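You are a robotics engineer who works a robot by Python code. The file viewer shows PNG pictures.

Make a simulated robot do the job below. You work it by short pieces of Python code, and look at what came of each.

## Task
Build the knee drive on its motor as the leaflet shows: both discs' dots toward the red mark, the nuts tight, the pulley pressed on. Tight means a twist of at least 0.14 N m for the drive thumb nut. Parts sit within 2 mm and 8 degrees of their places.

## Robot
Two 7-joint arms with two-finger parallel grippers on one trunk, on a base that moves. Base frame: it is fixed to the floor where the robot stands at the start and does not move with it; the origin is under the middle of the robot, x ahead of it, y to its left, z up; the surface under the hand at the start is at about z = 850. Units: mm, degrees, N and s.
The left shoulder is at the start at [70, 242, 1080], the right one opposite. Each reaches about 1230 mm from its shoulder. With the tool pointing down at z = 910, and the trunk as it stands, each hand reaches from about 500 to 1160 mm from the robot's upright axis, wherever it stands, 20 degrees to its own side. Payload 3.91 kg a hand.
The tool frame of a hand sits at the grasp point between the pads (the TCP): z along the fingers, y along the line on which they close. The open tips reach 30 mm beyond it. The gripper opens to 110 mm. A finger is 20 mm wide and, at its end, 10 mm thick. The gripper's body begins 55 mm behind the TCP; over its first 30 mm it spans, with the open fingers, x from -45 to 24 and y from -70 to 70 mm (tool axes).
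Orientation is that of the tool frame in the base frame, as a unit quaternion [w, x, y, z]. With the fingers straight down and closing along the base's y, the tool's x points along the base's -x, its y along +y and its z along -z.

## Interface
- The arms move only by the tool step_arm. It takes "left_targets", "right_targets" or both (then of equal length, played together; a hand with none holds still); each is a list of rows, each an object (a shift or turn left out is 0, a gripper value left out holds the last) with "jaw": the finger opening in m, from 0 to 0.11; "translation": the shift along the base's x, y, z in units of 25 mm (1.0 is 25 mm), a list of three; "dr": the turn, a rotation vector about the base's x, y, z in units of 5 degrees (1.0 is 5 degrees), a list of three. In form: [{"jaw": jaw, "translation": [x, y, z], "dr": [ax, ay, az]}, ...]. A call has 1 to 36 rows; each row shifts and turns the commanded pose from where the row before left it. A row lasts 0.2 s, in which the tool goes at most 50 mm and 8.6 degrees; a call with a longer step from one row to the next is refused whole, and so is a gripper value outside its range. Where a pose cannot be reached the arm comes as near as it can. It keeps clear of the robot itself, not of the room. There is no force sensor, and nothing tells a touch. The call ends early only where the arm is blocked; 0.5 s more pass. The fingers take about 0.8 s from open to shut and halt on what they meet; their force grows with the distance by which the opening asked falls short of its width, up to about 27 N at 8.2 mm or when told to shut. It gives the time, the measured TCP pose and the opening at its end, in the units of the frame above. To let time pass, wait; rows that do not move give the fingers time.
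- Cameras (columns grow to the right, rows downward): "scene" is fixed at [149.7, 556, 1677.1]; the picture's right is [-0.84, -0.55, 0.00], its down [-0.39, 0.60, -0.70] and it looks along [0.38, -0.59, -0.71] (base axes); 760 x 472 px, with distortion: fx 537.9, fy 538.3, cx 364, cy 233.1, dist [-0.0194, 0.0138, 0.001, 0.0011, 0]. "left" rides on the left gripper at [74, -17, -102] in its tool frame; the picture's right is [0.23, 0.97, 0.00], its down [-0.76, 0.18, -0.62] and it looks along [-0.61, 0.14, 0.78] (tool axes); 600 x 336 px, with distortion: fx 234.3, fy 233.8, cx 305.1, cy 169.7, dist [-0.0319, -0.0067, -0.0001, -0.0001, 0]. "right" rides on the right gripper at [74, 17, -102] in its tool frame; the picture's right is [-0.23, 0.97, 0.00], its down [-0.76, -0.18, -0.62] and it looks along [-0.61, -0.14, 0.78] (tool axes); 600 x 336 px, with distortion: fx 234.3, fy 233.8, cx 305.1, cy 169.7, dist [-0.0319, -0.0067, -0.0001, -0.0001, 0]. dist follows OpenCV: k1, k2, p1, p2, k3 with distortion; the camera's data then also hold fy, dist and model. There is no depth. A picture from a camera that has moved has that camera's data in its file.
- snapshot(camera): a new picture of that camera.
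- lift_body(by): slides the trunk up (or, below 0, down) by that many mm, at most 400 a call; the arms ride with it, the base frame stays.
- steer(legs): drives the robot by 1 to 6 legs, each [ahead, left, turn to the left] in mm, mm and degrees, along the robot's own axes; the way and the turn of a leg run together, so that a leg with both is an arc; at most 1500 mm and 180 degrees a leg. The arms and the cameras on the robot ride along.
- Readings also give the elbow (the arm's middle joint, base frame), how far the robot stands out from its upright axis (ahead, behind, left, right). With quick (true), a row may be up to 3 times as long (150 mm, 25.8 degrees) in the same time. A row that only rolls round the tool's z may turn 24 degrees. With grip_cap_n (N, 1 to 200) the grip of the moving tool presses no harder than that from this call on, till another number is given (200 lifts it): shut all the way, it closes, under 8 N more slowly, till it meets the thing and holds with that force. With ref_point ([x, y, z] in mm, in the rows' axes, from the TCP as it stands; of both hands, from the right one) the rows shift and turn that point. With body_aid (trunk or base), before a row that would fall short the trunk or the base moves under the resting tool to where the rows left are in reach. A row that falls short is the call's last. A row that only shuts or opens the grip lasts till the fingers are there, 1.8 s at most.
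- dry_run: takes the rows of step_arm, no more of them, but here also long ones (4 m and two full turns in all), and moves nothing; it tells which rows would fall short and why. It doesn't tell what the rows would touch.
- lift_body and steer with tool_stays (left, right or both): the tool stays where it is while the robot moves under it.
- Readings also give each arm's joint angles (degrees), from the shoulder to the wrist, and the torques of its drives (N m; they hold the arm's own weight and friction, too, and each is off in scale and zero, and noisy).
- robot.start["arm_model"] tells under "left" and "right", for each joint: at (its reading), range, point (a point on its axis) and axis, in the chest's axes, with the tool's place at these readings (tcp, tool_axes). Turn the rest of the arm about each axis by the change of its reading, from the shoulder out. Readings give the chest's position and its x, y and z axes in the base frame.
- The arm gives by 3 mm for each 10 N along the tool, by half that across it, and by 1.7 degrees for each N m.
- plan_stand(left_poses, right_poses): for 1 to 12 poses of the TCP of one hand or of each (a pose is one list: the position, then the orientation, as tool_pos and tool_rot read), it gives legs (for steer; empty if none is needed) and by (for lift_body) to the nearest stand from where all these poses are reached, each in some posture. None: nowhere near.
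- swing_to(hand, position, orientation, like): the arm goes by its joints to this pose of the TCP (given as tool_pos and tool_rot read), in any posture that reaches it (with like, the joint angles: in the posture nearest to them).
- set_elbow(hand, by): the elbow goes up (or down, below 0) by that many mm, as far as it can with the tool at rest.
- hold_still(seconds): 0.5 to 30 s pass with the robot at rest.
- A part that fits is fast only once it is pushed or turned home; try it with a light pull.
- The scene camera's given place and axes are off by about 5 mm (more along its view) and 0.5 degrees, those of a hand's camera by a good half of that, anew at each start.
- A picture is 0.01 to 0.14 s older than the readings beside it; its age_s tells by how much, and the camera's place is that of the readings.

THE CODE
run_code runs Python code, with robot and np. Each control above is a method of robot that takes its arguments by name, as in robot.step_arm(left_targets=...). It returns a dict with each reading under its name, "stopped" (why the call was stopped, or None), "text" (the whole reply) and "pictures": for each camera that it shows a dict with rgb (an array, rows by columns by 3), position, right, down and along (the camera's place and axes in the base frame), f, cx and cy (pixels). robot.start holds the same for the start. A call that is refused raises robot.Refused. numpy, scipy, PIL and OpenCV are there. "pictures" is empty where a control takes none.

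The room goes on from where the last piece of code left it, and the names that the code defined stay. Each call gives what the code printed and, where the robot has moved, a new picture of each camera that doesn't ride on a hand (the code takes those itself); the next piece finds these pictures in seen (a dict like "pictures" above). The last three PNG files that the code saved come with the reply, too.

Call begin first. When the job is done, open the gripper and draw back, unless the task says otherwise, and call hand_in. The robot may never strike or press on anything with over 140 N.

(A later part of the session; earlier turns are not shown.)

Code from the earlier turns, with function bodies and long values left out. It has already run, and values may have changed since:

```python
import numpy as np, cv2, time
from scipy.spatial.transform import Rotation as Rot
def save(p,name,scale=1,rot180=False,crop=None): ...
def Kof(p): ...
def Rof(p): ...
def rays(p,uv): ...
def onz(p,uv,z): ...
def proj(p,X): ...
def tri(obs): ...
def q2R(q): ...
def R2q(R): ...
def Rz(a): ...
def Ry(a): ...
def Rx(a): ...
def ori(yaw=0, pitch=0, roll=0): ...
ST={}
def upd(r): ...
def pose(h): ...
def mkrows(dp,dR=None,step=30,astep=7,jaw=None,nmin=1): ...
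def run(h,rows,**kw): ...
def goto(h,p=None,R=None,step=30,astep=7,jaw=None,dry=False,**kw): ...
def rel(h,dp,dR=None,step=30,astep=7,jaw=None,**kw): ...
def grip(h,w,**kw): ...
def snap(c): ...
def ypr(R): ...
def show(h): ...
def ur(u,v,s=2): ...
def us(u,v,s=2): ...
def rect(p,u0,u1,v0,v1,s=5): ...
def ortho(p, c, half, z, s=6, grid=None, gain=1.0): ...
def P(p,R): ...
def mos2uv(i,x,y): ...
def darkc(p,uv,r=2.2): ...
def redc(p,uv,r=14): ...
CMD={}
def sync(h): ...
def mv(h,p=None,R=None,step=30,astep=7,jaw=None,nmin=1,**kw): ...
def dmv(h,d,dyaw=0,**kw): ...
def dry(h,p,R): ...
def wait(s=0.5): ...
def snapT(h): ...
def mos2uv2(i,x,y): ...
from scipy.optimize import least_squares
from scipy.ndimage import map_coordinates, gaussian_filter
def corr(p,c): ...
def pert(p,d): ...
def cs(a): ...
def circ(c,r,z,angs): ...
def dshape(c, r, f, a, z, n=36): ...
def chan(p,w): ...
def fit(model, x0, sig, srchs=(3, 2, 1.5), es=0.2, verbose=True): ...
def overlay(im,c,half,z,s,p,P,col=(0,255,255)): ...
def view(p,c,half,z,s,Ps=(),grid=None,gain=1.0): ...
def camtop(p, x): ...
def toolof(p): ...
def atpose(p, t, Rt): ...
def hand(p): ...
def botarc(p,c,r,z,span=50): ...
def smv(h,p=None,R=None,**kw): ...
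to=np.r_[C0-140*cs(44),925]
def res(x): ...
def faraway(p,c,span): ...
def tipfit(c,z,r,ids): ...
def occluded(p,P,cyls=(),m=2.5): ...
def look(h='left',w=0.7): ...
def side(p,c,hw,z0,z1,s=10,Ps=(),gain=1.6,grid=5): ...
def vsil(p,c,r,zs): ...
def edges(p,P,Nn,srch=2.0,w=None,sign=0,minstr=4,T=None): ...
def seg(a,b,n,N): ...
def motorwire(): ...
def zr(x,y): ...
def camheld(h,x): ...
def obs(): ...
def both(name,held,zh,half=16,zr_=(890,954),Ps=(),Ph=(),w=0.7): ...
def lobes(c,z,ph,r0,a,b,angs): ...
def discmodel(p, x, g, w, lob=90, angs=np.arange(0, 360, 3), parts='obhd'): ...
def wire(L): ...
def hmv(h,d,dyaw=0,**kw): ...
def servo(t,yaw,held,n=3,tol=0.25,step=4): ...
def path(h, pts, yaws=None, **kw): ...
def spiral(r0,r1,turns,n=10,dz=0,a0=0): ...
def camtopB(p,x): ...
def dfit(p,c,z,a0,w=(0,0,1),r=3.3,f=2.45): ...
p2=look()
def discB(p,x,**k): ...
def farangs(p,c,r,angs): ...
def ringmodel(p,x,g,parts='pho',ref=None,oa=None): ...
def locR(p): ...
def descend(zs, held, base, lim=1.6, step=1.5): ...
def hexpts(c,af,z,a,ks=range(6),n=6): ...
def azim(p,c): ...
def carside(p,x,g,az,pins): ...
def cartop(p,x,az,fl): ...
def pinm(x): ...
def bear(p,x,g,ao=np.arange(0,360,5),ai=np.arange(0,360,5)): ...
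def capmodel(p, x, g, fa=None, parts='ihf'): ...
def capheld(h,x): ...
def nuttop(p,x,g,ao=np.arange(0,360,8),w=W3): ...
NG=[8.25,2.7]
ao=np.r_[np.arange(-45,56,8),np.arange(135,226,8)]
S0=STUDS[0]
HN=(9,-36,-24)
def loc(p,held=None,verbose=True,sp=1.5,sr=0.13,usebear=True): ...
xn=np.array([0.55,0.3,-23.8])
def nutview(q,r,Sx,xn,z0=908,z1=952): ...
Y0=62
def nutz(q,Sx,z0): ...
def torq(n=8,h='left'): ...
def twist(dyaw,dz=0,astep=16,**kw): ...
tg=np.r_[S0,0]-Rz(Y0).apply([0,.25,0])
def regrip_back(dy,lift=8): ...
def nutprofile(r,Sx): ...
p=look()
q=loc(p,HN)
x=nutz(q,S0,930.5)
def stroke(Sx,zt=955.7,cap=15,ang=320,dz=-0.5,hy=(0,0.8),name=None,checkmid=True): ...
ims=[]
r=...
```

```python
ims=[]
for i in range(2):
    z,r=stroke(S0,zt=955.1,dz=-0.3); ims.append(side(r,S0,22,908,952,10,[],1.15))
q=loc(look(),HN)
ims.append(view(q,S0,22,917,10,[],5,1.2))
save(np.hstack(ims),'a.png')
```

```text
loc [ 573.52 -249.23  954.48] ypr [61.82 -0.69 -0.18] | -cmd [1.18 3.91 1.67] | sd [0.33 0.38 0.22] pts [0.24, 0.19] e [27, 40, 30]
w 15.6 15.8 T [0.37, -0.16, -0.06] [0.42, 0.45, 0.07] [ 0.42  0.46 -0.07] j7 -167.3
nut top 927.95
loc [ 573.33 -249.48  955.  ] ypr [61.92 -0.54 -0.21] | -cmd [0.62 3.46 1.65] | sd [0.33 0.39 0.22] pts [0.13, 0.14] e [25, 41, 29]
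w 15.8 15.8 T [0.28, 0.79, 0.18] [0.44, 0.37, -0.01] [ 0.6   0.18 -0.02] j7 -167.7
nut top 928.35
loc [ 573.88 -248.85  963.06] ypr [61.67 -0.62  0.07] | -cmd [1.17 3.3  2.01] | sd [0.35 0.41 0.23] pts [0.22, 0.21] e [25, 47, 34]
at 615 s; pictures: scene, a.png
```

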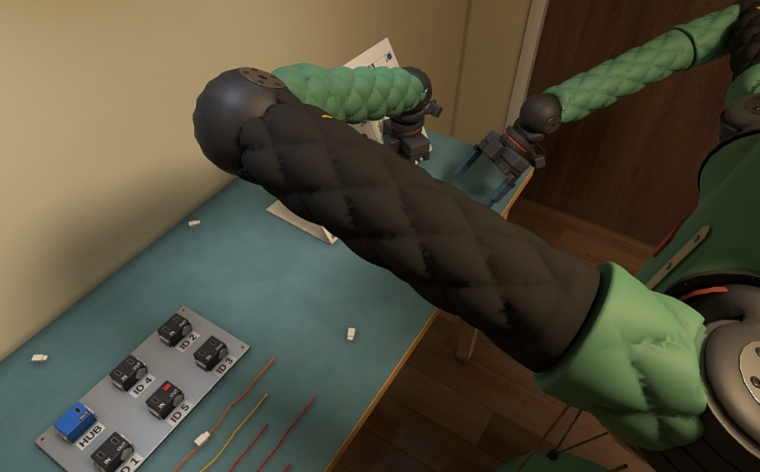

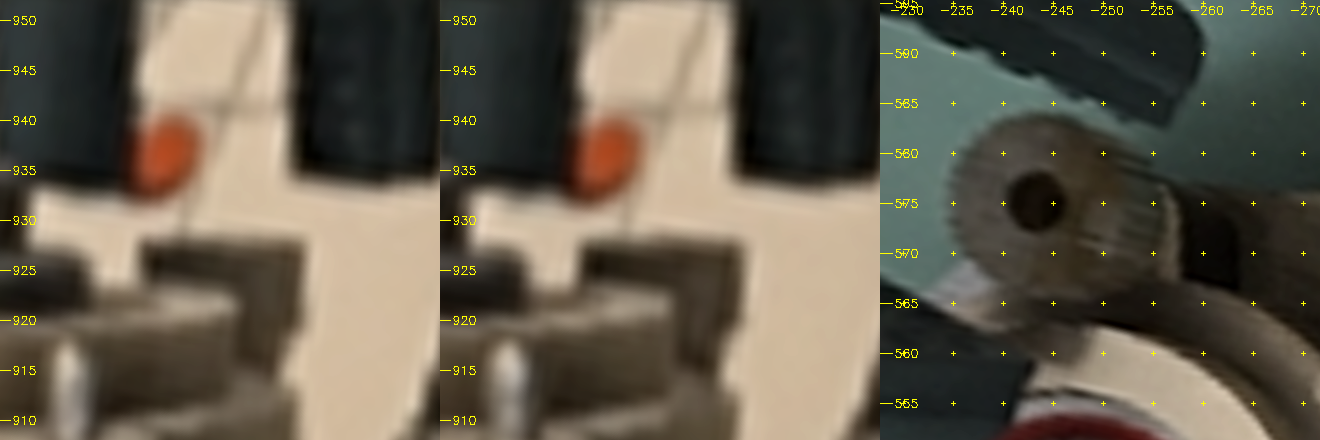

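```python
twist(-182,0,astep=22)
yaw=ypr(CMD['left'][1])[0]
tg=np.r_[S0,0]-Rz(yaw).apply([0,.25,0])
q=servo([tg[0],tg[1],962],yaw,HN,n=1); q=servo([tg[0],tg[1],955.0],yaw,HN,n=1)
print('free',torq(10))
grip('left',0,grip_cap_n=200); print(ST['left_width'])
print('gripped',torq(10))
ims=[]
def knurl(p): return view(hand(p),(-2,0),(14,11),-27,14,[],None,1.3)
ims.append(knurl(look(w=0)))
for da in (-2,-2,-2,-2,-4,-4):
    twist(da,0,astep=2); T0=ST['left_joint torques'][6]; m,s_=torq(8); print(da,T0,m[4:],s_[6],ST['left_joint angles'][6])
    ims.append(knurl(look(w=0)))
save(np.vstack([np.hstack(ims[:4]),np.hstack(ims[4:]+[ims[0]*0])]),'a.png')
```

```text
loc [ 572.64 -250.04  963.48] ypr [-120.12    0.28   -0.25] | -cmd [-0.07  2.11  2.43] | sd [0.41 0.33 0.3 ] pts [0.13, 0.1] e [12, 27, 22]
loc [ 573.06 -249.5   961.73] ypr [-120.14    0.3    -0.21] | -cmd [-0.1   2.18  2.17] | sd [0.4  0.35 0.27] pts [0.07, 0.06] e [12, 27, 22]
loc [ 573.11 -249.44  961.88] ypr [-120.14    0.32   -0.22] | -cmd [-0.05  2.23  2.31] | sd [0.42 0.36 0.28] pts [0.07, 0.07] e [12, 27, 22]
loc [ 573.21 -249.34  954.52] ypr [-119.61    0.27   -0.29] | -cmd [0.06 2.46 1.84] | sd [0.39 0.31 0.27] pts [0.11, 0.08] e [11, 26, 18]
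free (array([49.48,  0.9 , 18.63, -1.44, -0.01,  0.18, -0.01]), array([0.38, 0.48, 0.42, 0.44, 0.04, 0.05, 0.07]))
15.4
gripped (array([50.17,  0.42, 18.85, -1.06,  0.13,  0.19, -0.07]), array([0.54, 0.5 , 0.56, 0.48, 0.09, 0.09, 0.07]))
-2 0.02 [-0.02 -0.41 -0.05] 0.0362068708949006 -31.3
-2 0.1 [-0.04 -0.49 -0.08] 0.07007808145204888 -33.3
-2 -0.15 [-0.01 -0.58 -0.05] 0.037395688254128985 -35.4
-2 0.0 [-0.1  -0.61 -0.06] 0.08150920193450553 -37.3
-4 -0.03 [-0.11 -0.62 -0.04] 0.05477225575051661 -41.5
-4 0.14 [-0.08 -0.46 -0.06] 0.03162277660168379 -45.4
at 660 s; pictures: scene, a.png
```

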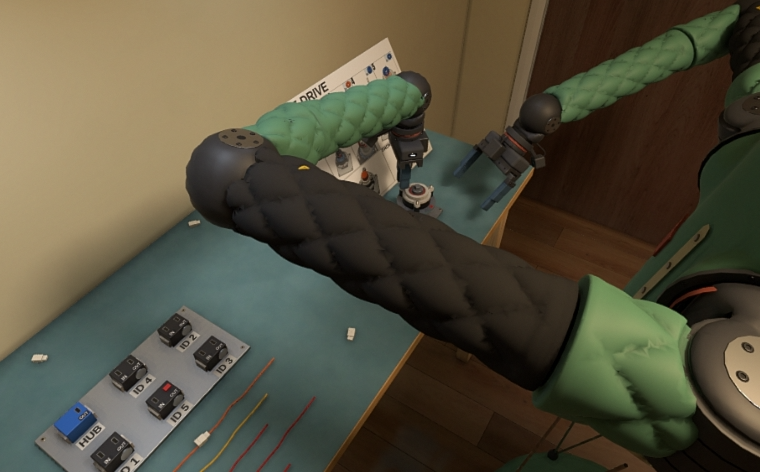

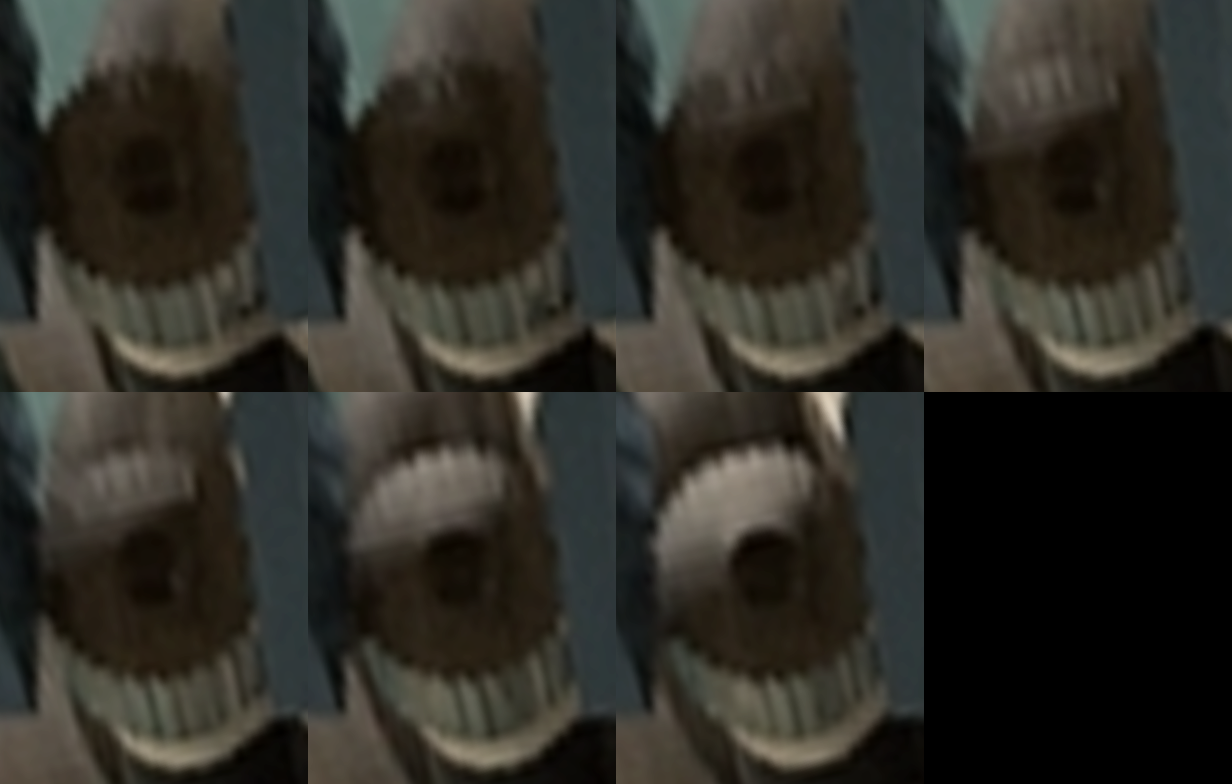

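```python
def rim(p,zt=-27,c=None,a0=130,a1=230):
    h=hand(p)
    if c is None: c=(0,.25)
    th=np.arange(a0,a1,0.5); zs=np.linspace(zt-4.5,zt-1.2,8)
    g=h['rgb'].astype(float).mean(2); out=[]
    for z in zs:
        u=proj(h,circ(c,8.2,z,th)[0]); out.append(map_coordinates(g,[u[:,1],u[:,0]],order=3))
    return th,np.mean(out,0)
PR=[];ims=[]
for da in (0,-3,-3,-3,-3,-3,-20,-20,-20,-20):
    if da: twist(da,0,astep=5)
    m,s_=torq(6); p=look(w=0); PR.append(p); print(da,m[4:],ST['left_joint angles'][6],ST['left_width'])
    ims.append(knurl(p))
save(np.vstack([np.hstack(ims[:5]),np.hstack(ims[5:])]),'a.png')
rows=[]
for p in PR:
    th,v=rim(p); v=v-gaussian_filter(v,12); rows.append(np.tile(np.clip(128+v/np.std(v)*50,0,255),(12,1)))
save(np.vstack(rows).astype(np.uint8),'b.png',5)
```

```text
0 [-0.09 -0.41 -0.1 ] -45.4 15.4
-3 [-0.51  0.2  -0.07] -48.7 15.4
-3 [-0.52  0.22 -0.16] -51.4 15.4
-3 [-0.59  0.27 -0.07] -54.4 15.4
-3 [-0.54  0.29 -0.07] -57.5 15.4
-3 [-0.59  0.3  -0.07] -60.4 15.4
-20 [ 0.22 -0.46 -0.  ] -80.2 15.4
-20 [ 0.03 -0.39 -0.12] -99.9 15.3
-20 [-0.12 -0.45 -0.11] -120.3 15.8
-20 [ 0.01 -0.54 -0.05] -140.3 15.3
at 698 s; pictures: scene, a.png, b.png
```

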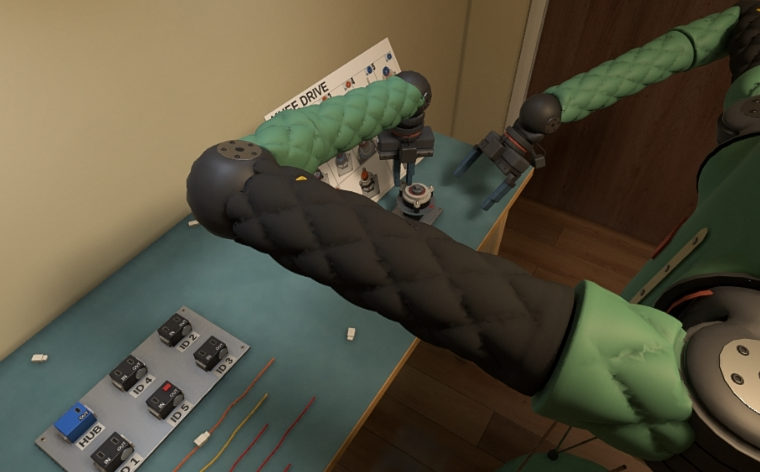

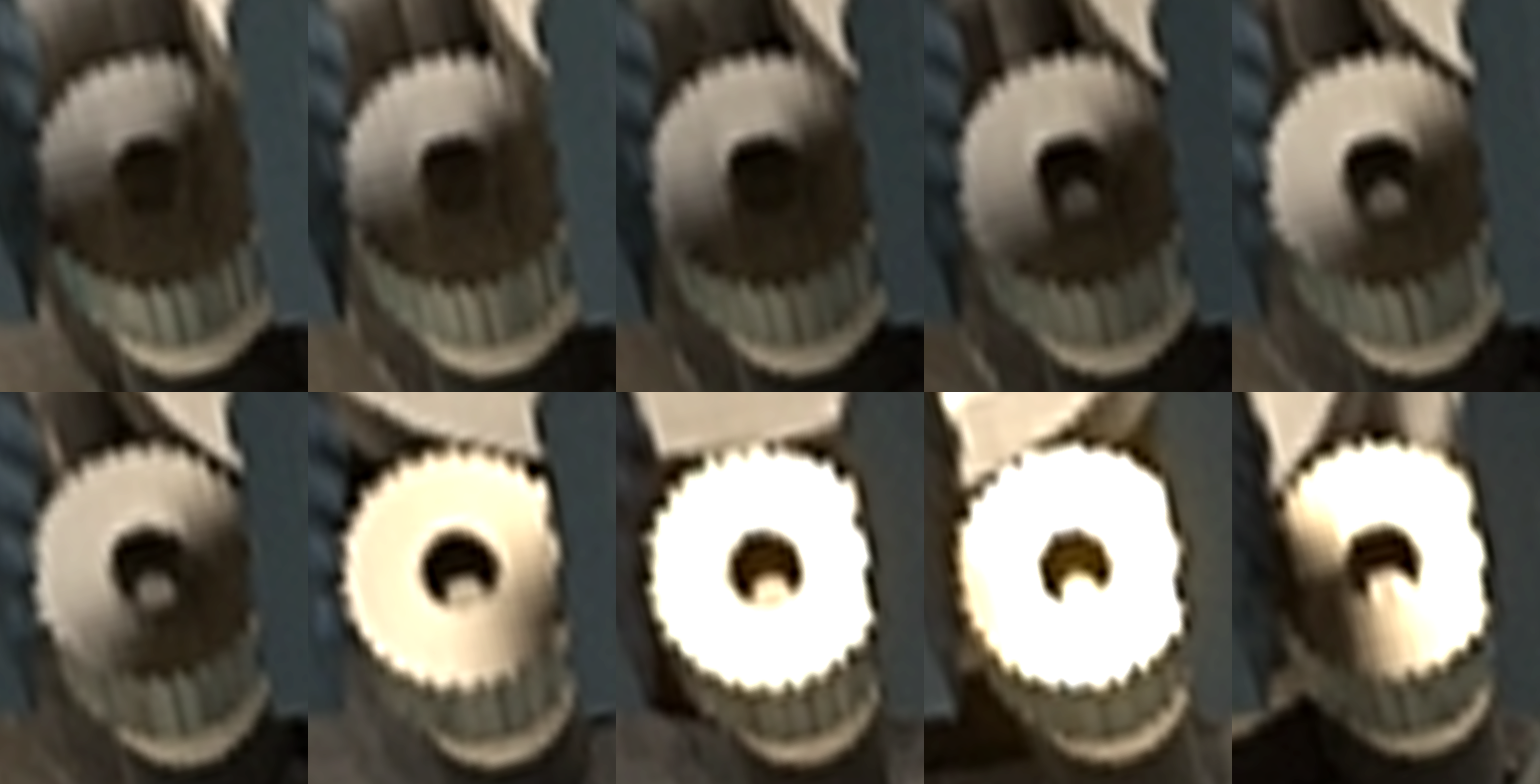

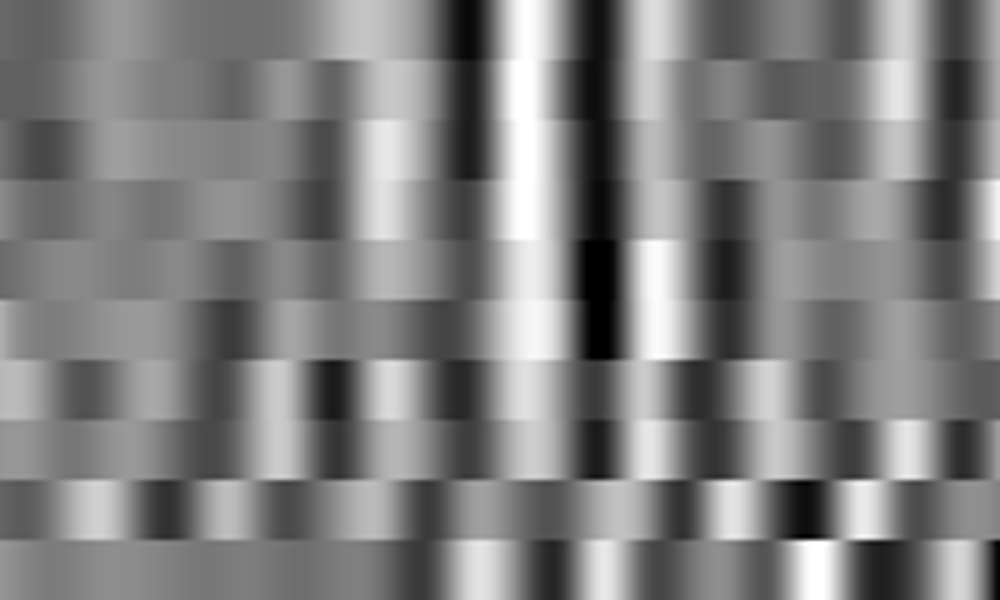

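```python
def arc(Sx,offr,rad,y0,y1,n):
    # tool goes round the stud; the tool axis lies offr outward (direction rad at mid yaw)
    pass
def deep_pose(Sx,ymid,yaw,off,radial):
    o=off*cs(radial+(yaw-ymid))
    return np.asarray(Sx)+o-Rz(yaw).apply([0,.25,0])[:2]
def deep_turn(Sx,ymid,y0,y1,off,radial,astep=5):
    n=int(np.ceil(abs(y1-y0)/astep)); ys=np.linspace(y0,y1,n+1)[1:]; p0=deep_pose(Sx,ymid,y0,off,radial)
    return path('left',[np.r_[deep_pose(Sx,ymid,y,off,radial)-p0,0] for y in ys],ys-y0)
def rimphase(p,Sx,ztop=928.0):
    # knurl profile in the world's angle
    q=loc(p,HN,verbose=False); yaw=ypr(toolof(q)[1])[0]
    x=fit(lambda x:[(a,b,c,{}) for a,b,c,o in nuttop(q,x,NG,ao+yaw)],[*Sx,ztop],[1,1,.01],srchs=(2,1.5,1),verbose=False)
    az=azim(q,Sx); th=np.arange(0,360,0.5); k=abs((th-az+180)%360-180)<38
    g=q['rgb'].astype(float).mean(2); out=[]
    for z in np.linspace(ztop-5,ztop-0.3,8):
        u=proj(q,circ(x,8.2,z,th)[0]); out.append(map_coordinates(g,[u[:,1],u[:,0]],order=3))
    v=np.mean(out,0); v=v-gaussian_filter(v,10,mode='wrap'); v[~k]=0
    return th,v,q,x
grip('left',22); dmv('left',[0,0,8],step=4)
y_now=ypr(CMD['left'][1])[0]; y_now=y_now-360 if y_now>70 else y_now; print(y_now)
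YM=-180
twist(YM+18-y_now,0,astep=20)
tg=deep_pose(S0,YM,YM+18,3,0)
q=servo([tg[0],tg[1],960],YM+18,HN,n=2,tol=0.4); q=servo([tg[0],tg[1],949],YM+18,HN,n=1,step=3)
grip('left',0); print(ST['left_width'])
RP=[rimphase(look(),S0)]; y=YM+18
for i in range(9):
    deep_turn(S0,YM,y,y-4,3,0); y-=4; print(ST['left_joint torques'][4:],end=' ')
    RP.append(rimphase(look(w=0),S0))
rows=[np.tile(np.clip(128+np.roll(v,360)[200:560]/np.std(v[v!=0])*50,0,255),(10,1)) for th,v,q,x in RP]
save(np.vstack(rows).astype(np.uint8),'b.png',4)
ims=[view(q,x,11,928,14,[],None,0.9) for th,v,q,x in RP]
save(np.vstack([np.hstack(ims[:5]),np.hstack(ims[5:])]),'a.png')
for N_ in (28,30,32,36): print(N_,[ (round(abs((v*np.exp(1j*N_*np.radians(th))).sum())/np.abs(v).sum(),2).item(),round(np.degrees(np.angle((v*np.exp(1j*N_*np.radians(th))).sum()))/N_,1).item()) for th,v,q,x in RP])
```

```text
-230.48402756163384
loc [ 571.28 -250.37  961.  ] ypr [-162.12   -0.51    0.17] | -cmd [-1.86  1.43  0.31] | sd [1.07 0.49 0.52] pts [0.97, 0.1] e [8, 16, 15]
loc [ 577.69 -247.53  962.29] ypr [-162.24    0.09    0.03] | -cmd [-0.26  2.43  2.61] | sd [0.45 0.5  0.36] pts [0.02, 0.13] e [7, 20, 14]
loc [ 576.03 -248.38  959.35] ypr [-161.78    0.03    0.  ] | -cmd [-0.31  2.58  1.96] | sd [0.54 0.44 0.36] pts [0.09, 0.1] e [4, 20, 14]
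loc [ 576.02 -248.42  959.37] ypr [-161.76    0.02   -0.01] | -cmd [-0.32  2.54  1.98] | sd [0.57 0.43 0.37] pts [0.11, 0.11] e [3, 20, 14]
loc [ 575.86 -248.83  949.77] ypr [-162.18    0.03   -0.07] | -cmd [-0.55  2.24  2.75] | sd [0.44 0.46 0.35] pts [0.05, 0.1] e [6, 15, 15]
15.3
[-0.22, 0.5, -0.06] [-0.28, -0.03, -0.11] [-0.58, 0.1, -0.12] [-0.45, 0.11, -0.08] [0.03, -0.12, -0.13] [-0.11, 0.44, -0.12] [-0.31, -0.1, -0.04] [-0.46, 0.09, 0.11] [0.18, -0.66, -0.05] 28 [(0.26, -5.9), (0.6, 2.4), (0.72, 1.5), (0.74, -2.0), (0.75, -1.4), (0.71, -1.4), (0.74, -1.6), (0.73, -1.1), (0.71, -0.8), (0.75, -0.9)]
30 [(0.29, 5.4), (0.73, 3.5), (0.69, 2.8), (0.68, -0.7), (0.61, -0.4), (0.68, -0.5), (0.61, -1.1), (0.67, -0.7), (0.73, -0.5), (0.69, -0.5)]
32 [(0.4, -5.1), (0.55, 4.5), (0.38, 4.0), (0.41, 0.0), (0.28, 0.3), (0.29, 0.1), (0.27, -1.1), (0.33, -0.6), (0.42, -0.2), (0.34, -0.0)]
36 [(0.15, -3.8), (0.07, -4.2), (0.06, -0.5), (0.09, -0.2), (0.06, -1.0), (0.18, -2.9), (0.16, -2.4), (0.06, -2.9), (0.18, -4.4), (0.2, 4.3)]
at 713 s; pictures: scene, b.png, a.png
```

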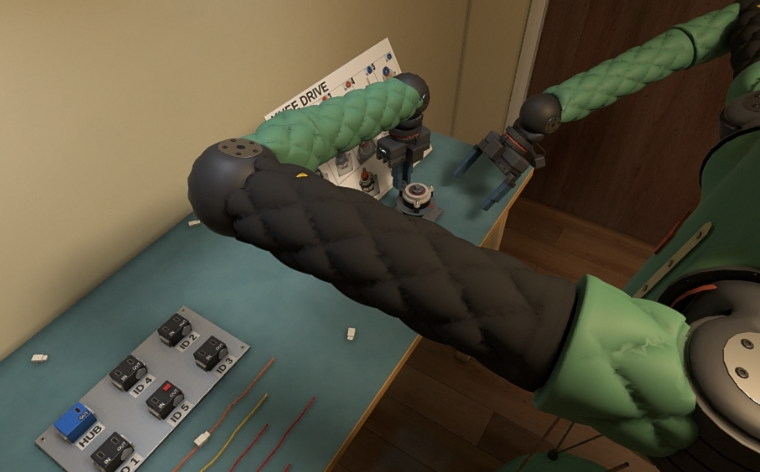

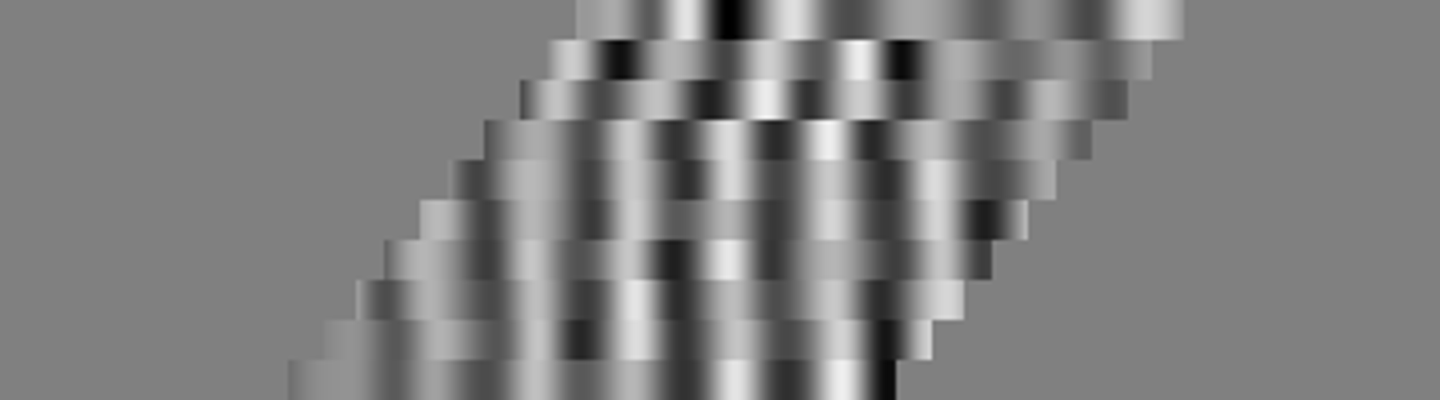

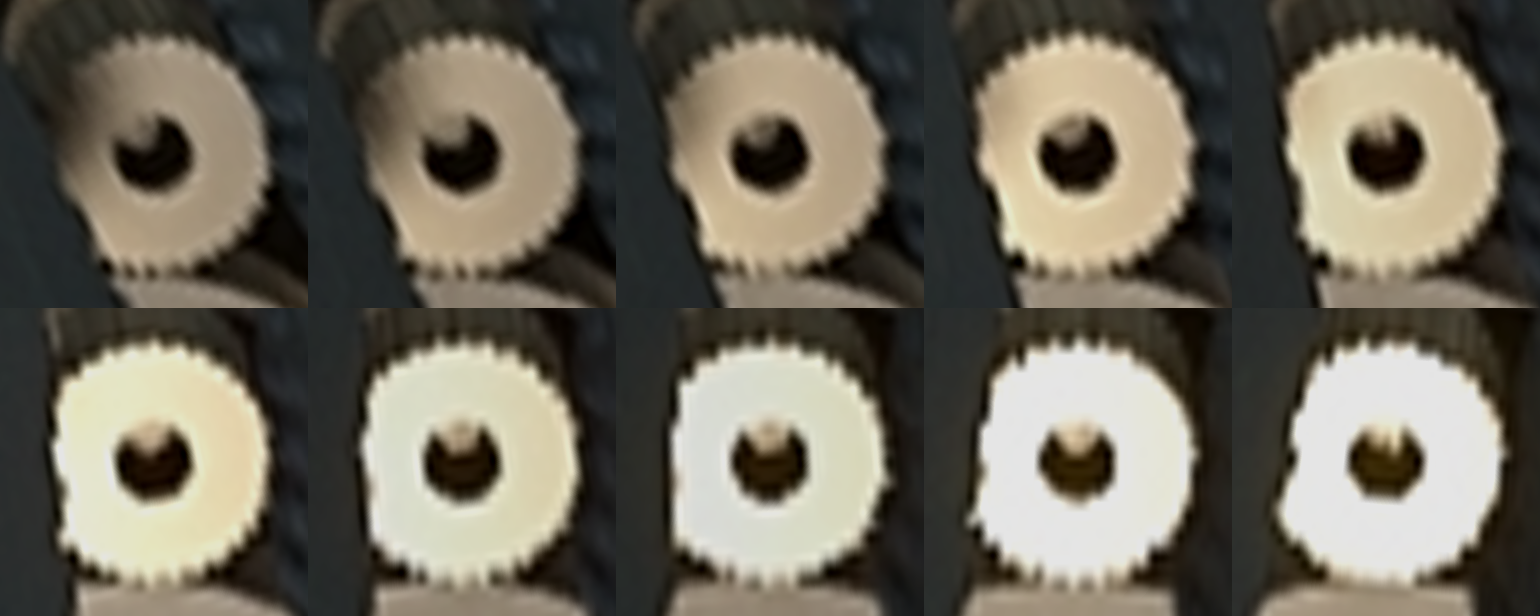

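```python
grip('left',21); deep_turn(S0,YM,y,YM,3,0); y=YM
dmv('left',[0,0,0.5]); 
q=loc(look(),HN); z0=toolof(q)[0][2]; T0=torq(6)[0]; c0=CMD['left'][0][2]
grip('left',0,grip_cap_n=10); wait(1); print(ST['left_width'])
q=loc(look(),HN); print(torq(4)[0]-T0)
for i in range(5):
    dmv('left',[0,0,1.6],step=1); T1=np.array(ST['left_joint torques']); p=look(w=0); q=loc(p,HN,verbose=False)
    print('cmd up',round(CMD['left'][0][2]-c0,1),'true up',round(toolof(q)[0][2]-z0,2),'dT',T1-T0,torq(2)[0]-T0)
grip('left',22,grip_cap_n=200)
q=loc(look(),HN); print(torq(4)[0]-T0)
dmv('left',[0,0,15],step=5)
r=obs(); print(nutprofile(r,S0)); show('left'); print(ST['left_elbow'])
```

```text
loc [ 576.06 -249.5   949.45] ypr [179.67   0.08  -0.03] | -cmd [-0.56  2.49  1.93] | sd [0.44 0.44 0.29] pts [0.06, 0.04] e [7, 16, 19]
16.4
loc [ 576.24 -249.38  950.12] ypr [179.9   -0.25  -0.03] | -cmd [-0.39  2.61  2.6 ] | sd [0.44 0.43 0.32] pts [0.04, 0.09] e [11, 7, 14]
[-1.86 -0.67 -0.91  1.56  0.58 -0.16 -0.03]
cmd up 1.6 true up 0.77 dT [ 2.09 -1.02  3.05  0.77  0.08  0.38 -0.1 ] [ 2.46 -1.76  2.99  0.75  0.18  0.57  0.07]
cmd up 3.2 true up 1.5 dT [ 2.21 -2.37  3.4  -0.06  0.23  0.58  0.06] [ 2.62 -2.06  3.4   1.1   0.24  0.55  0.16]
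cmd up 4.8 true up 3.66 dT [ 2.76 -0.17  3.51 -0.07 -0.26  0.25  0.16] [ 2.35  0.27  3.56 -0.76 -0.17  0.22 -0.  ]
cmd up 6.4 true up 7.65 dT [-0.59 -0.93  0.07 -0.79  0.13  0.26  0.14] [-0.09 -1.6   0.99  0.32  0.    0.76 -0.04]
cmd up 8.0 true up 8.33 dT [-0.09  1.02 -0.34  0.29 -0.01 -0.01  0.02] [-0.1  -0.15  0.01  0.47  0.04 -0.05  0.09]
loc [ 576.42 -249.41  958.18] ypr [179.96   0.26   0.05] | -cmd [-0.21  2.57  2.66] | sd [0.44 0.51 0.32] pts [0.02, 0.13] e [3, 19, 21]
[0.33 0.29 0.29 0.11 0.01 0.04 0.1 ]
927.75
left [ 576.7 -251.5  973. ] ypr [-180.      0.11   -0.11] w 21.9 q [95.7, 7.7, -104.1, 98.6, 93.5, -75.9, -90.2] t 737.6
[526.5, 236.6, 1289.5]
at 738 s; pictures: scene
```

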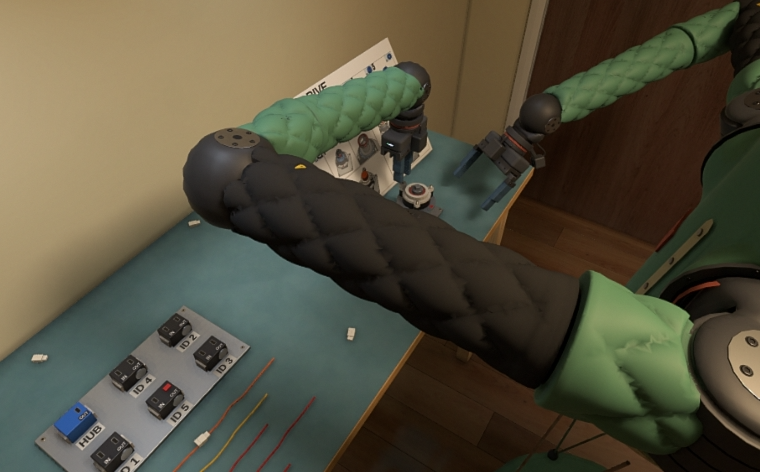

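```python
tg=deep_pose(S0,YM,YM,3,0)
q=servo([tg[0],tg[1],953.5],YM,HN,n=2,tol=0.4,step=4)
T0=torq(6)[0]; z0=toolof(q)[0][2]; c0=CMD['left'][0][2]
grip('left',0); print(ST['left_width'])
q=loc(look(),HN); print(torq(3)[0]-T0)
for dz in (-4,-3,-3):
    dmv('left',[0,0,dz],step=4); T1=np.array(ST['left_joint torques']); t1=ST['time']; p=look(w=0); q=loc(p,HN,verbose=False)
    print('cmd',round(CMD['left'][0][2]-c0,1),'true',round(toolof(q)[0][2]-z0,2),'dT',T1-T0,t1)
    if toolof(q)[0][2]<948: break
for i in range(3):
    T1=torq(2)[0]; q=loc(look(w=0),HN,verbose=False); print('true',round(toolof(q)[0][2]-z0,2),'dT',T1-T0,ST['time'])
dmv('left',[0,0,(toolof(q)[0][2]-z0)-(CMD['left'][0][2]-c0)])
grip('left',22); q=loc(look(),HN)
dmv('left',[0,0,18],step=5)
```

```text
loc [ 575.71 -249.1   972.84] ypr [179.98   0.28   0.03] | -cmd [-0.92  2.88  2.32] | sd [0.48 0.5  0.44] pts [0.04, 0.14] e [2, 16, 13]
loc [ 577.01 -250.1   953.51] ypr [179.98   0.22   0.05] | -cmd [-0.23  2.23  2.33] | sd [0.46 0.51 0.34] pts [0.09, 0.12] e [13, 17]
loc [ 575.52 -249.17  953.71] ypr [179.99   0.24   0.01] | -cmd [-1.02  2.5   2.54] | sd [0.45 0.44 0.3 ] pts [0.02, 0.1] e [4, 20, 19]
15.8
loc [ 576.39 -249.55  953.31] ypr [-179.97    0.37   -0.24] | -cmd [-0.15  2.12  2.14] | sd [0.43 0.46 0.33] pts [0.02, 0.02] e [9, 3, 9]
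[-0.56 -0.43 -0.55 -0.42  0.04  0.01 -0.11]
dev left [-0.14  0.87  5.53] 0.378237802310613 time: 747.8
cmd -4.0 true -0.44 dT [-6.4  -1.04 -4.59  1.79  0.45  0.02 -0.03] 747.8
dev left [-0.14  0.97  8.53] 0.27822374070914613 time: 748.3
cmd -7.0 true -0.54 dT [-8.55 -0.07 -8.98 -0.18 -0.12  0.1  -0.1 ] 748.3
dev left [-0.44  0.37  7.33] 0.4695028440322625 time: 748.9
cmd -10.0 true -3.76 dT [-8.99 -2.64 -5.68 -0.71 -0.25  0.76 -0.2 ] 748.9
true -3.9 dT [-8.37 -3.16 -5.95 -0.31 -0.34  1.02 -0.06] 749.9
true -3.94 dT [-8.   -3.14 -5.97 -0.04 -0.25  1.01 -0.08] 750.9
true -3.99 dT [-8.43 -2.84 -5.31  0.25 -0.27  0.98 -0.08] 751.9
loc [ 576.   -248.87  949.53] ypr [-179.95    0.11    0.23] | -cmd [-0.53  2.8   2.35] | sd [0.44 0.48 0.3 ] pts [0.07, 0.1] e [17, 20]
at 755 s; pictures: scene
```

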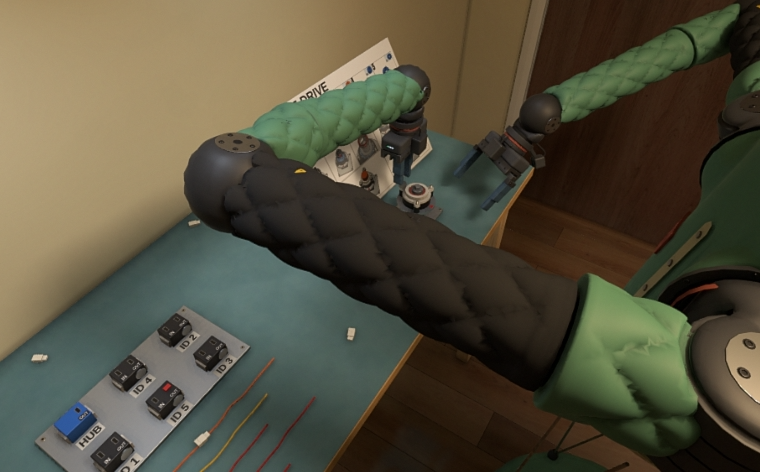

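```python
tg=deep_pose(S0,YM,YM+18,3,0)
smv('left',None,ori(YM+18))
q=servo([tg[0],tg[1],960],YM+18,HN,n=2,tol=0.5,step=4); q=servo([tg[0],tg[1],949],YM+18,HN,n=1,step=3)
def ph(v,th): 
    s_=(v*np.exp(1j*30*np.radians(th))).sum(); return round(abs(s_)/np.abs(v).sum(),2).item(),round(np.degrees(np.angle(s_))/30,1).item()
y=YM+18
deep_turn(S0,YM,y,y-4,3,0); y-=4
m0,s0=torq(20); print('free after cw move',m0[4:],s0[6])
grip('left',0)
deep_turn(S0,YM,y,y-14,3,0,astep=2); y-=14
m1,s1=torq(20); pA=look(w=0); print('held',m1[4:],s1[6],ST['left_joint angles'][6])
grip('left',21)
m2,s2=torq(20); pB=look(w=0); print('released',m2[4:],s2[6],ST['left_joint angles'][6])
for p in (pA,pB):
    th,v,q,x=rimphase(p,S0); print(ph(v,th),toolof(q)[0],ypr(toolof(q)[1]))
# image rotation between the two pictures, from the static background
ga=cv2.cvtColor(pA['rgb'],cv2.COLOR_RGB2GRAY); gb=cv2.cvtColor(pB['rgb'],cv2.COLOR_RGB2GRAY)
mask=np.zeros_like(ga); mask[3:170,3:597]=255; mask[90:,225:375]=0; mask[140:,:]=0
f=cv2.goodFeaturesToTrack(ga,200,0.01,6,mask=mask); f2,st_,er=cv2.calcOpticalFlowPyrLK(ga,gb,f,None,winSize=(11,11),maxLevel=1)
qA=loc(pA,HN,verbose=False); X=onz(qA,f[:,0],860); k=(st_[:,0]==1)&(np.linalg.norm(X-qA['position'],axis=1)<900)&(X[:,0]>375)
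s_=least_squares(lambda d:np.r_[(proj(pert(qA,d),X[k])-f2[k,0]).ravel()/0.1,d/[.5,.5,.5,.3,.3,.5]],np.zeros(6),loss='soft_l1'); print(k.sum(),s_.x)
save(pA,'l.png',2,True)
```

```text
loc [ 575.95 -249.43  967.35] ypr [-162.04    0.26   -0.03] | -cmd [-0.58  2.24  2.17] | sd [0.39 0.49 0.34] pts [0.09, 0.06, 0.07] e [4, 19, 13]
loc [ 576.61 -248.4   960.47] ypr [-162.05    0.3     0.  ] | -cmd [-0.06  2.37  2.64] | sd [0.36 0.42 0.32] pts [0.06, 0.07, 0.14] e [8, 20, 15]
loc [ 575.77 -248.21  959.87] ypr [-162.03    0.26    0.03] | -cmd [-0.38  2.68  2.5 ] | sd [0.45 0.54 0.34] pts [0.06, 0.05] e [5, 19, 15]
loc [ 575.69 -248.22  959.79] ypr [-162.01    0.24    0.05] | -cmd [-0.46  2.68  2.43] | sd [0.48 0.55 0.34] pts [0.06, 0.06] e [6, 21, 15]
loc [ 576.22 -248.59  948.75] ypr [-162.11    0.29    0.04] | -cmd [-0.32  2.62  2.18] | sd [0.4  0.41 0.35] pts [0.02, 0.04] e [5, 12, 13]
free after cw move [-0.07  0.17  0.03] 0.08843641783790206
held [-0.38  0.18 -0.07] 0.07469103025129589 -89.8
released [-0.1   0.17 -0.03] 0.06583312236253115 -90.3
(0.61, -3.3) [ 576.26 -249.41  948.55] [-179.76    0.03   -0.28]
(0.63, -3.8) [ 576.31 -249.36  948.58] [179.73   0.16  -0.24]
55 [-1.06 -1.37  0.27  0.17 -0.33 -0.51]
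at 797 s; pictures: scene, l.png
```

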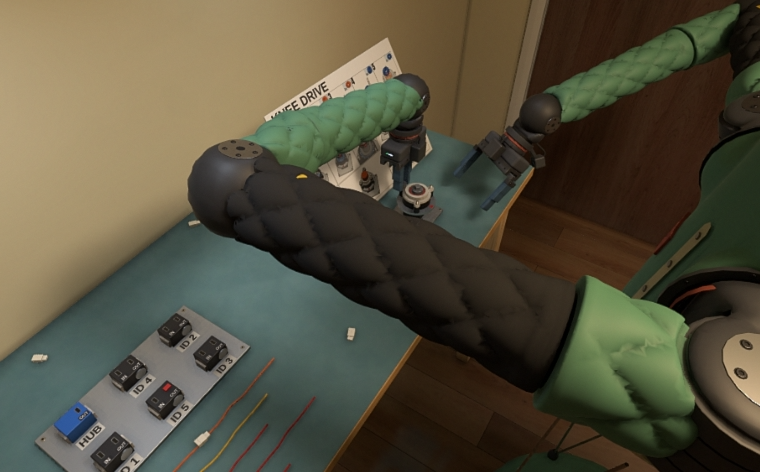

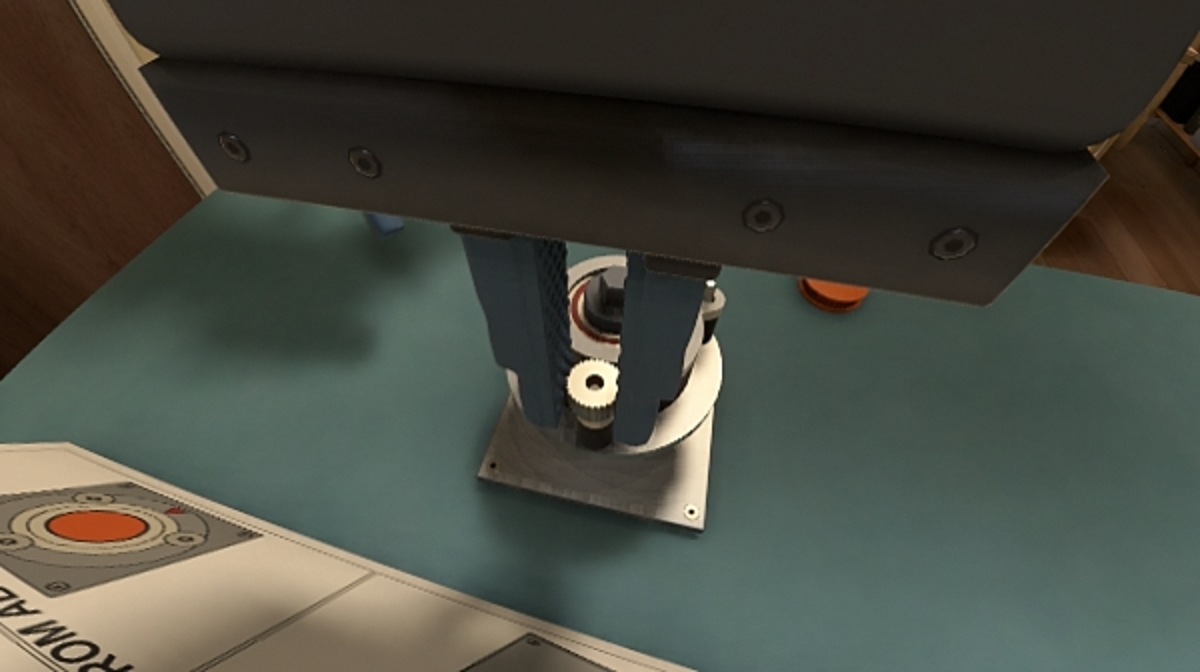

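```python
def knurlphase(Sx,ztop=928.0):
    th,v,q,x=rimphase(look(w=0.5),Sx,ztop); return ph(v,th)
def ratchet(Sx,ymid,off,radial,a=12,astep=4,n=1):
    # starts and ends open at ymid
    out=[]
    for i in range(n):
        deep_turn(Sx,ymid,ymid,ymid+a,off,radial,astep=6)
        grip('left',0)
        deep_turn(Sx,ymid,ymid+a,ymid-a,off,radial,astep=astep)
        grip('left',21)
        deep_turn(Sx,ymid,ymid-a,ymid,off,radial,astep=6)
        out.append(knurlphase(Sx))
    return out
print(knurlphase(S0))
print('slow',ratchet(S0,YM,3,0,astep=2,n=2))
print('fast',ratchet(S0,YM,3,0,astep=8,n=3))
q=loc(look(),HN)
```

```text
(0.65, -3.8)
slow [(0.71, -5.9), (0.65, 4.1)]
fast [(0.66, -0.4), (0.69, -2.9), (0.69, -2.8)]
loc [ 575.96 -249.91  948.61] ypr [179.89   0.15  -0.13] | -cmd [-0.8   2.21  2.04] | sd [0.46 0.46 0.33] pts [0.03, 0.14] e [7, 14, 19]
at 825 s; pictures: scene
```

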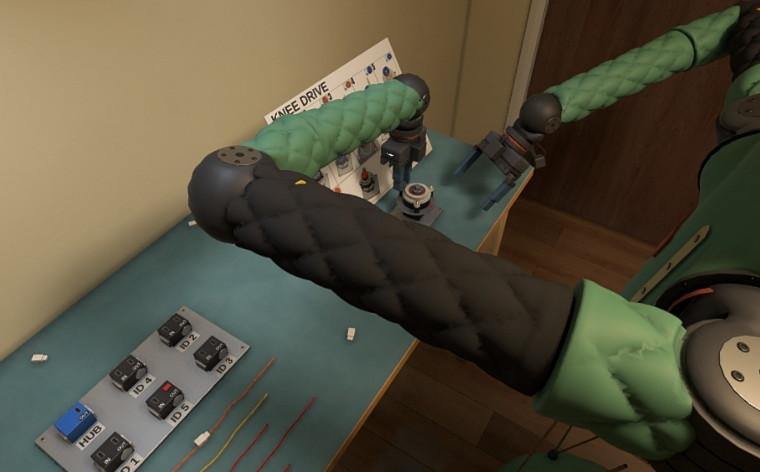

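```python
print('a9',ratchet(S0,YM,3,0,a=8.5,astep=8.5,n=3))
print('a15',ratchet(S0,YM,3,0,a=16,astep=8,n=3))
q=loc(look(),HN)
```

```text
a9 [(0.61, -4.4), (0.63, -4.9), (0.65, -4.2)]
a15 [(0.74, -5.8), (0.66, 4.8), (0.75, 2.2)]
loc [ 576.18 -249.01  948.88] ypr [179.67  -0.18   0.02] | -cmd [-0.58  3.11  2.31] | sd [0.44 0.44 0.3 ] pts [0.04, 0.07] e [4, 9, 21]
at 856 s; pictures: scene
```

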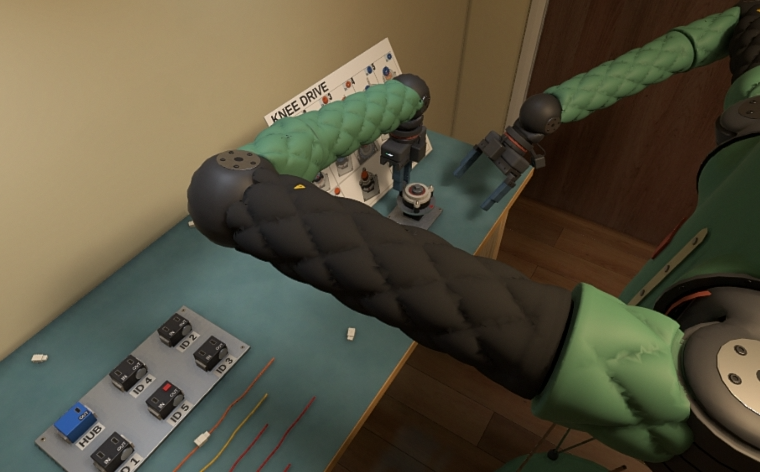

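```python
dmv('left',[0,0,25],step=6); grip('left',60)
pl=look('left'); CMD['left']=(toolof(loc(pl))[0],CMD['left'][1]*Rot.identity())
smv('left',[540,-200,1050],ori(-180))
smv('right',to+[-5,-60,120],ori(55,30))
smv('left',[500,-50,1150],ori(-150,25),astep=8)
p1=look(); 
smv('right',[420,-520,1080],ori(-60,30),astep=8); show('right')
p2=look('right')
smv('right',[420,-520,1080],ori(-125,25),astep=8); show('right')
p3=look('right')
save(p1,'a.png',2,True); save(p2,'b.png',2,True); save(p3,'c.png',2,True)
```

```text
loc [ 575.3  -249.04  974.63] ypr [179.66  -0.04  -0.05] | -cmd [-1.47  3.07  3.06] | sd [0.44 0.46 0.3 ] pts [0.09, 0.13] e [18, 41, 36]
Traceback (most recent call last):
  File "code93", line 8, in <module>
    smv('right',[420,-520,1080],ori(-60,30),astep=8); show('right')
    ~~~^^^^^^^^^^^^^^^^^^^^^^^^^^^^^^^^^^^^^^^^^^^^^
  File "code27", line 5, in smv
    if 'every' not in t: raise RuntimeError(t)
                         ^^^^^^^^^^^^^^^^^^^^^
RuntimeError: right hand would fall short: row 2, 3, 4, 5 (row 2: joint 4 at its end (1 is at the shoulder); short by 7.0 mm and 7.0 degrees; another posture of the arm reaches the last pose; with body_aid the robot looks for a place from which the rows are in reach)
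at 864 s; pictures: scene
```

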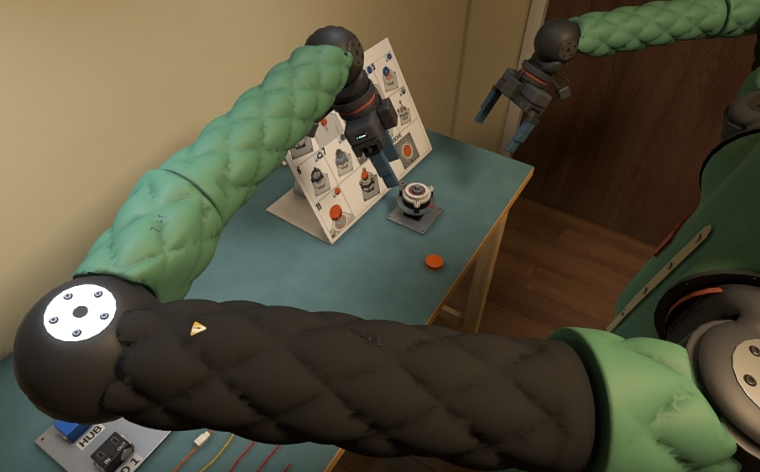

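```python
save(p1,'a.png',2,True)
smv('left',[500,250,1200],ori(-200,25),astep=8); show('left')
p2=look(); save(p2,'b.png',2,True)
print(ST['text'])
```

```text
left [ 502.3  247.5 1199.5] ypr [159.55  25.23   0.09] w 59.6 q [113.9, 57.0, -102.3, 118.4, 121.7, -109.7, -137.3] t 867.1
time: 867.8
left_tool_pos: [501.9, 247.5, 1199.6]
left_tool_rot: [-0.037, 0.961, -0.172, -0.215]
left_width: 59.6
left_joint angles: [113.8, 57.1, -102.2, 118.5, 121.6, -109.7, -137.2]
left_joint torques: [36.01, -9.96, 17.97, -3.87, 0.22, -0.24, -0.04]
left_elbow: [290.7, 638.6, 1357.5]
right_tool_pos: [430.8, -407.6, 1042.9]
right_tool_rot: [0.23, -0.448, 0.855, 0.123]
right_width: 110.2
right_joint angles: [73.1, 92.8, -76.9, 139.5, 92.6, -56.9, -10.1]
right_joint torques: [13.86, 13.53, 14.66, -0.13, -0.22, 0.51, -0.06]
right_elbow: [1.4, -827.2, 1237.5]
trunk travel left (down, up): [-681.0, 259.0]
robot x, y, heading: [-80.0, -38.7, -0.2]
stands out: [724.0, 270.0, 762.0, 870.0]
chest position: [-71.9, -41.5, 1233.6]
chest axes: [[1.0, 0.0004, -0.0064], [-0.0004, 1.0, 0.0011], [0.0064, -0.0011, 1.0]]
at 868 s; pictures: scene, a.png, b.png
```

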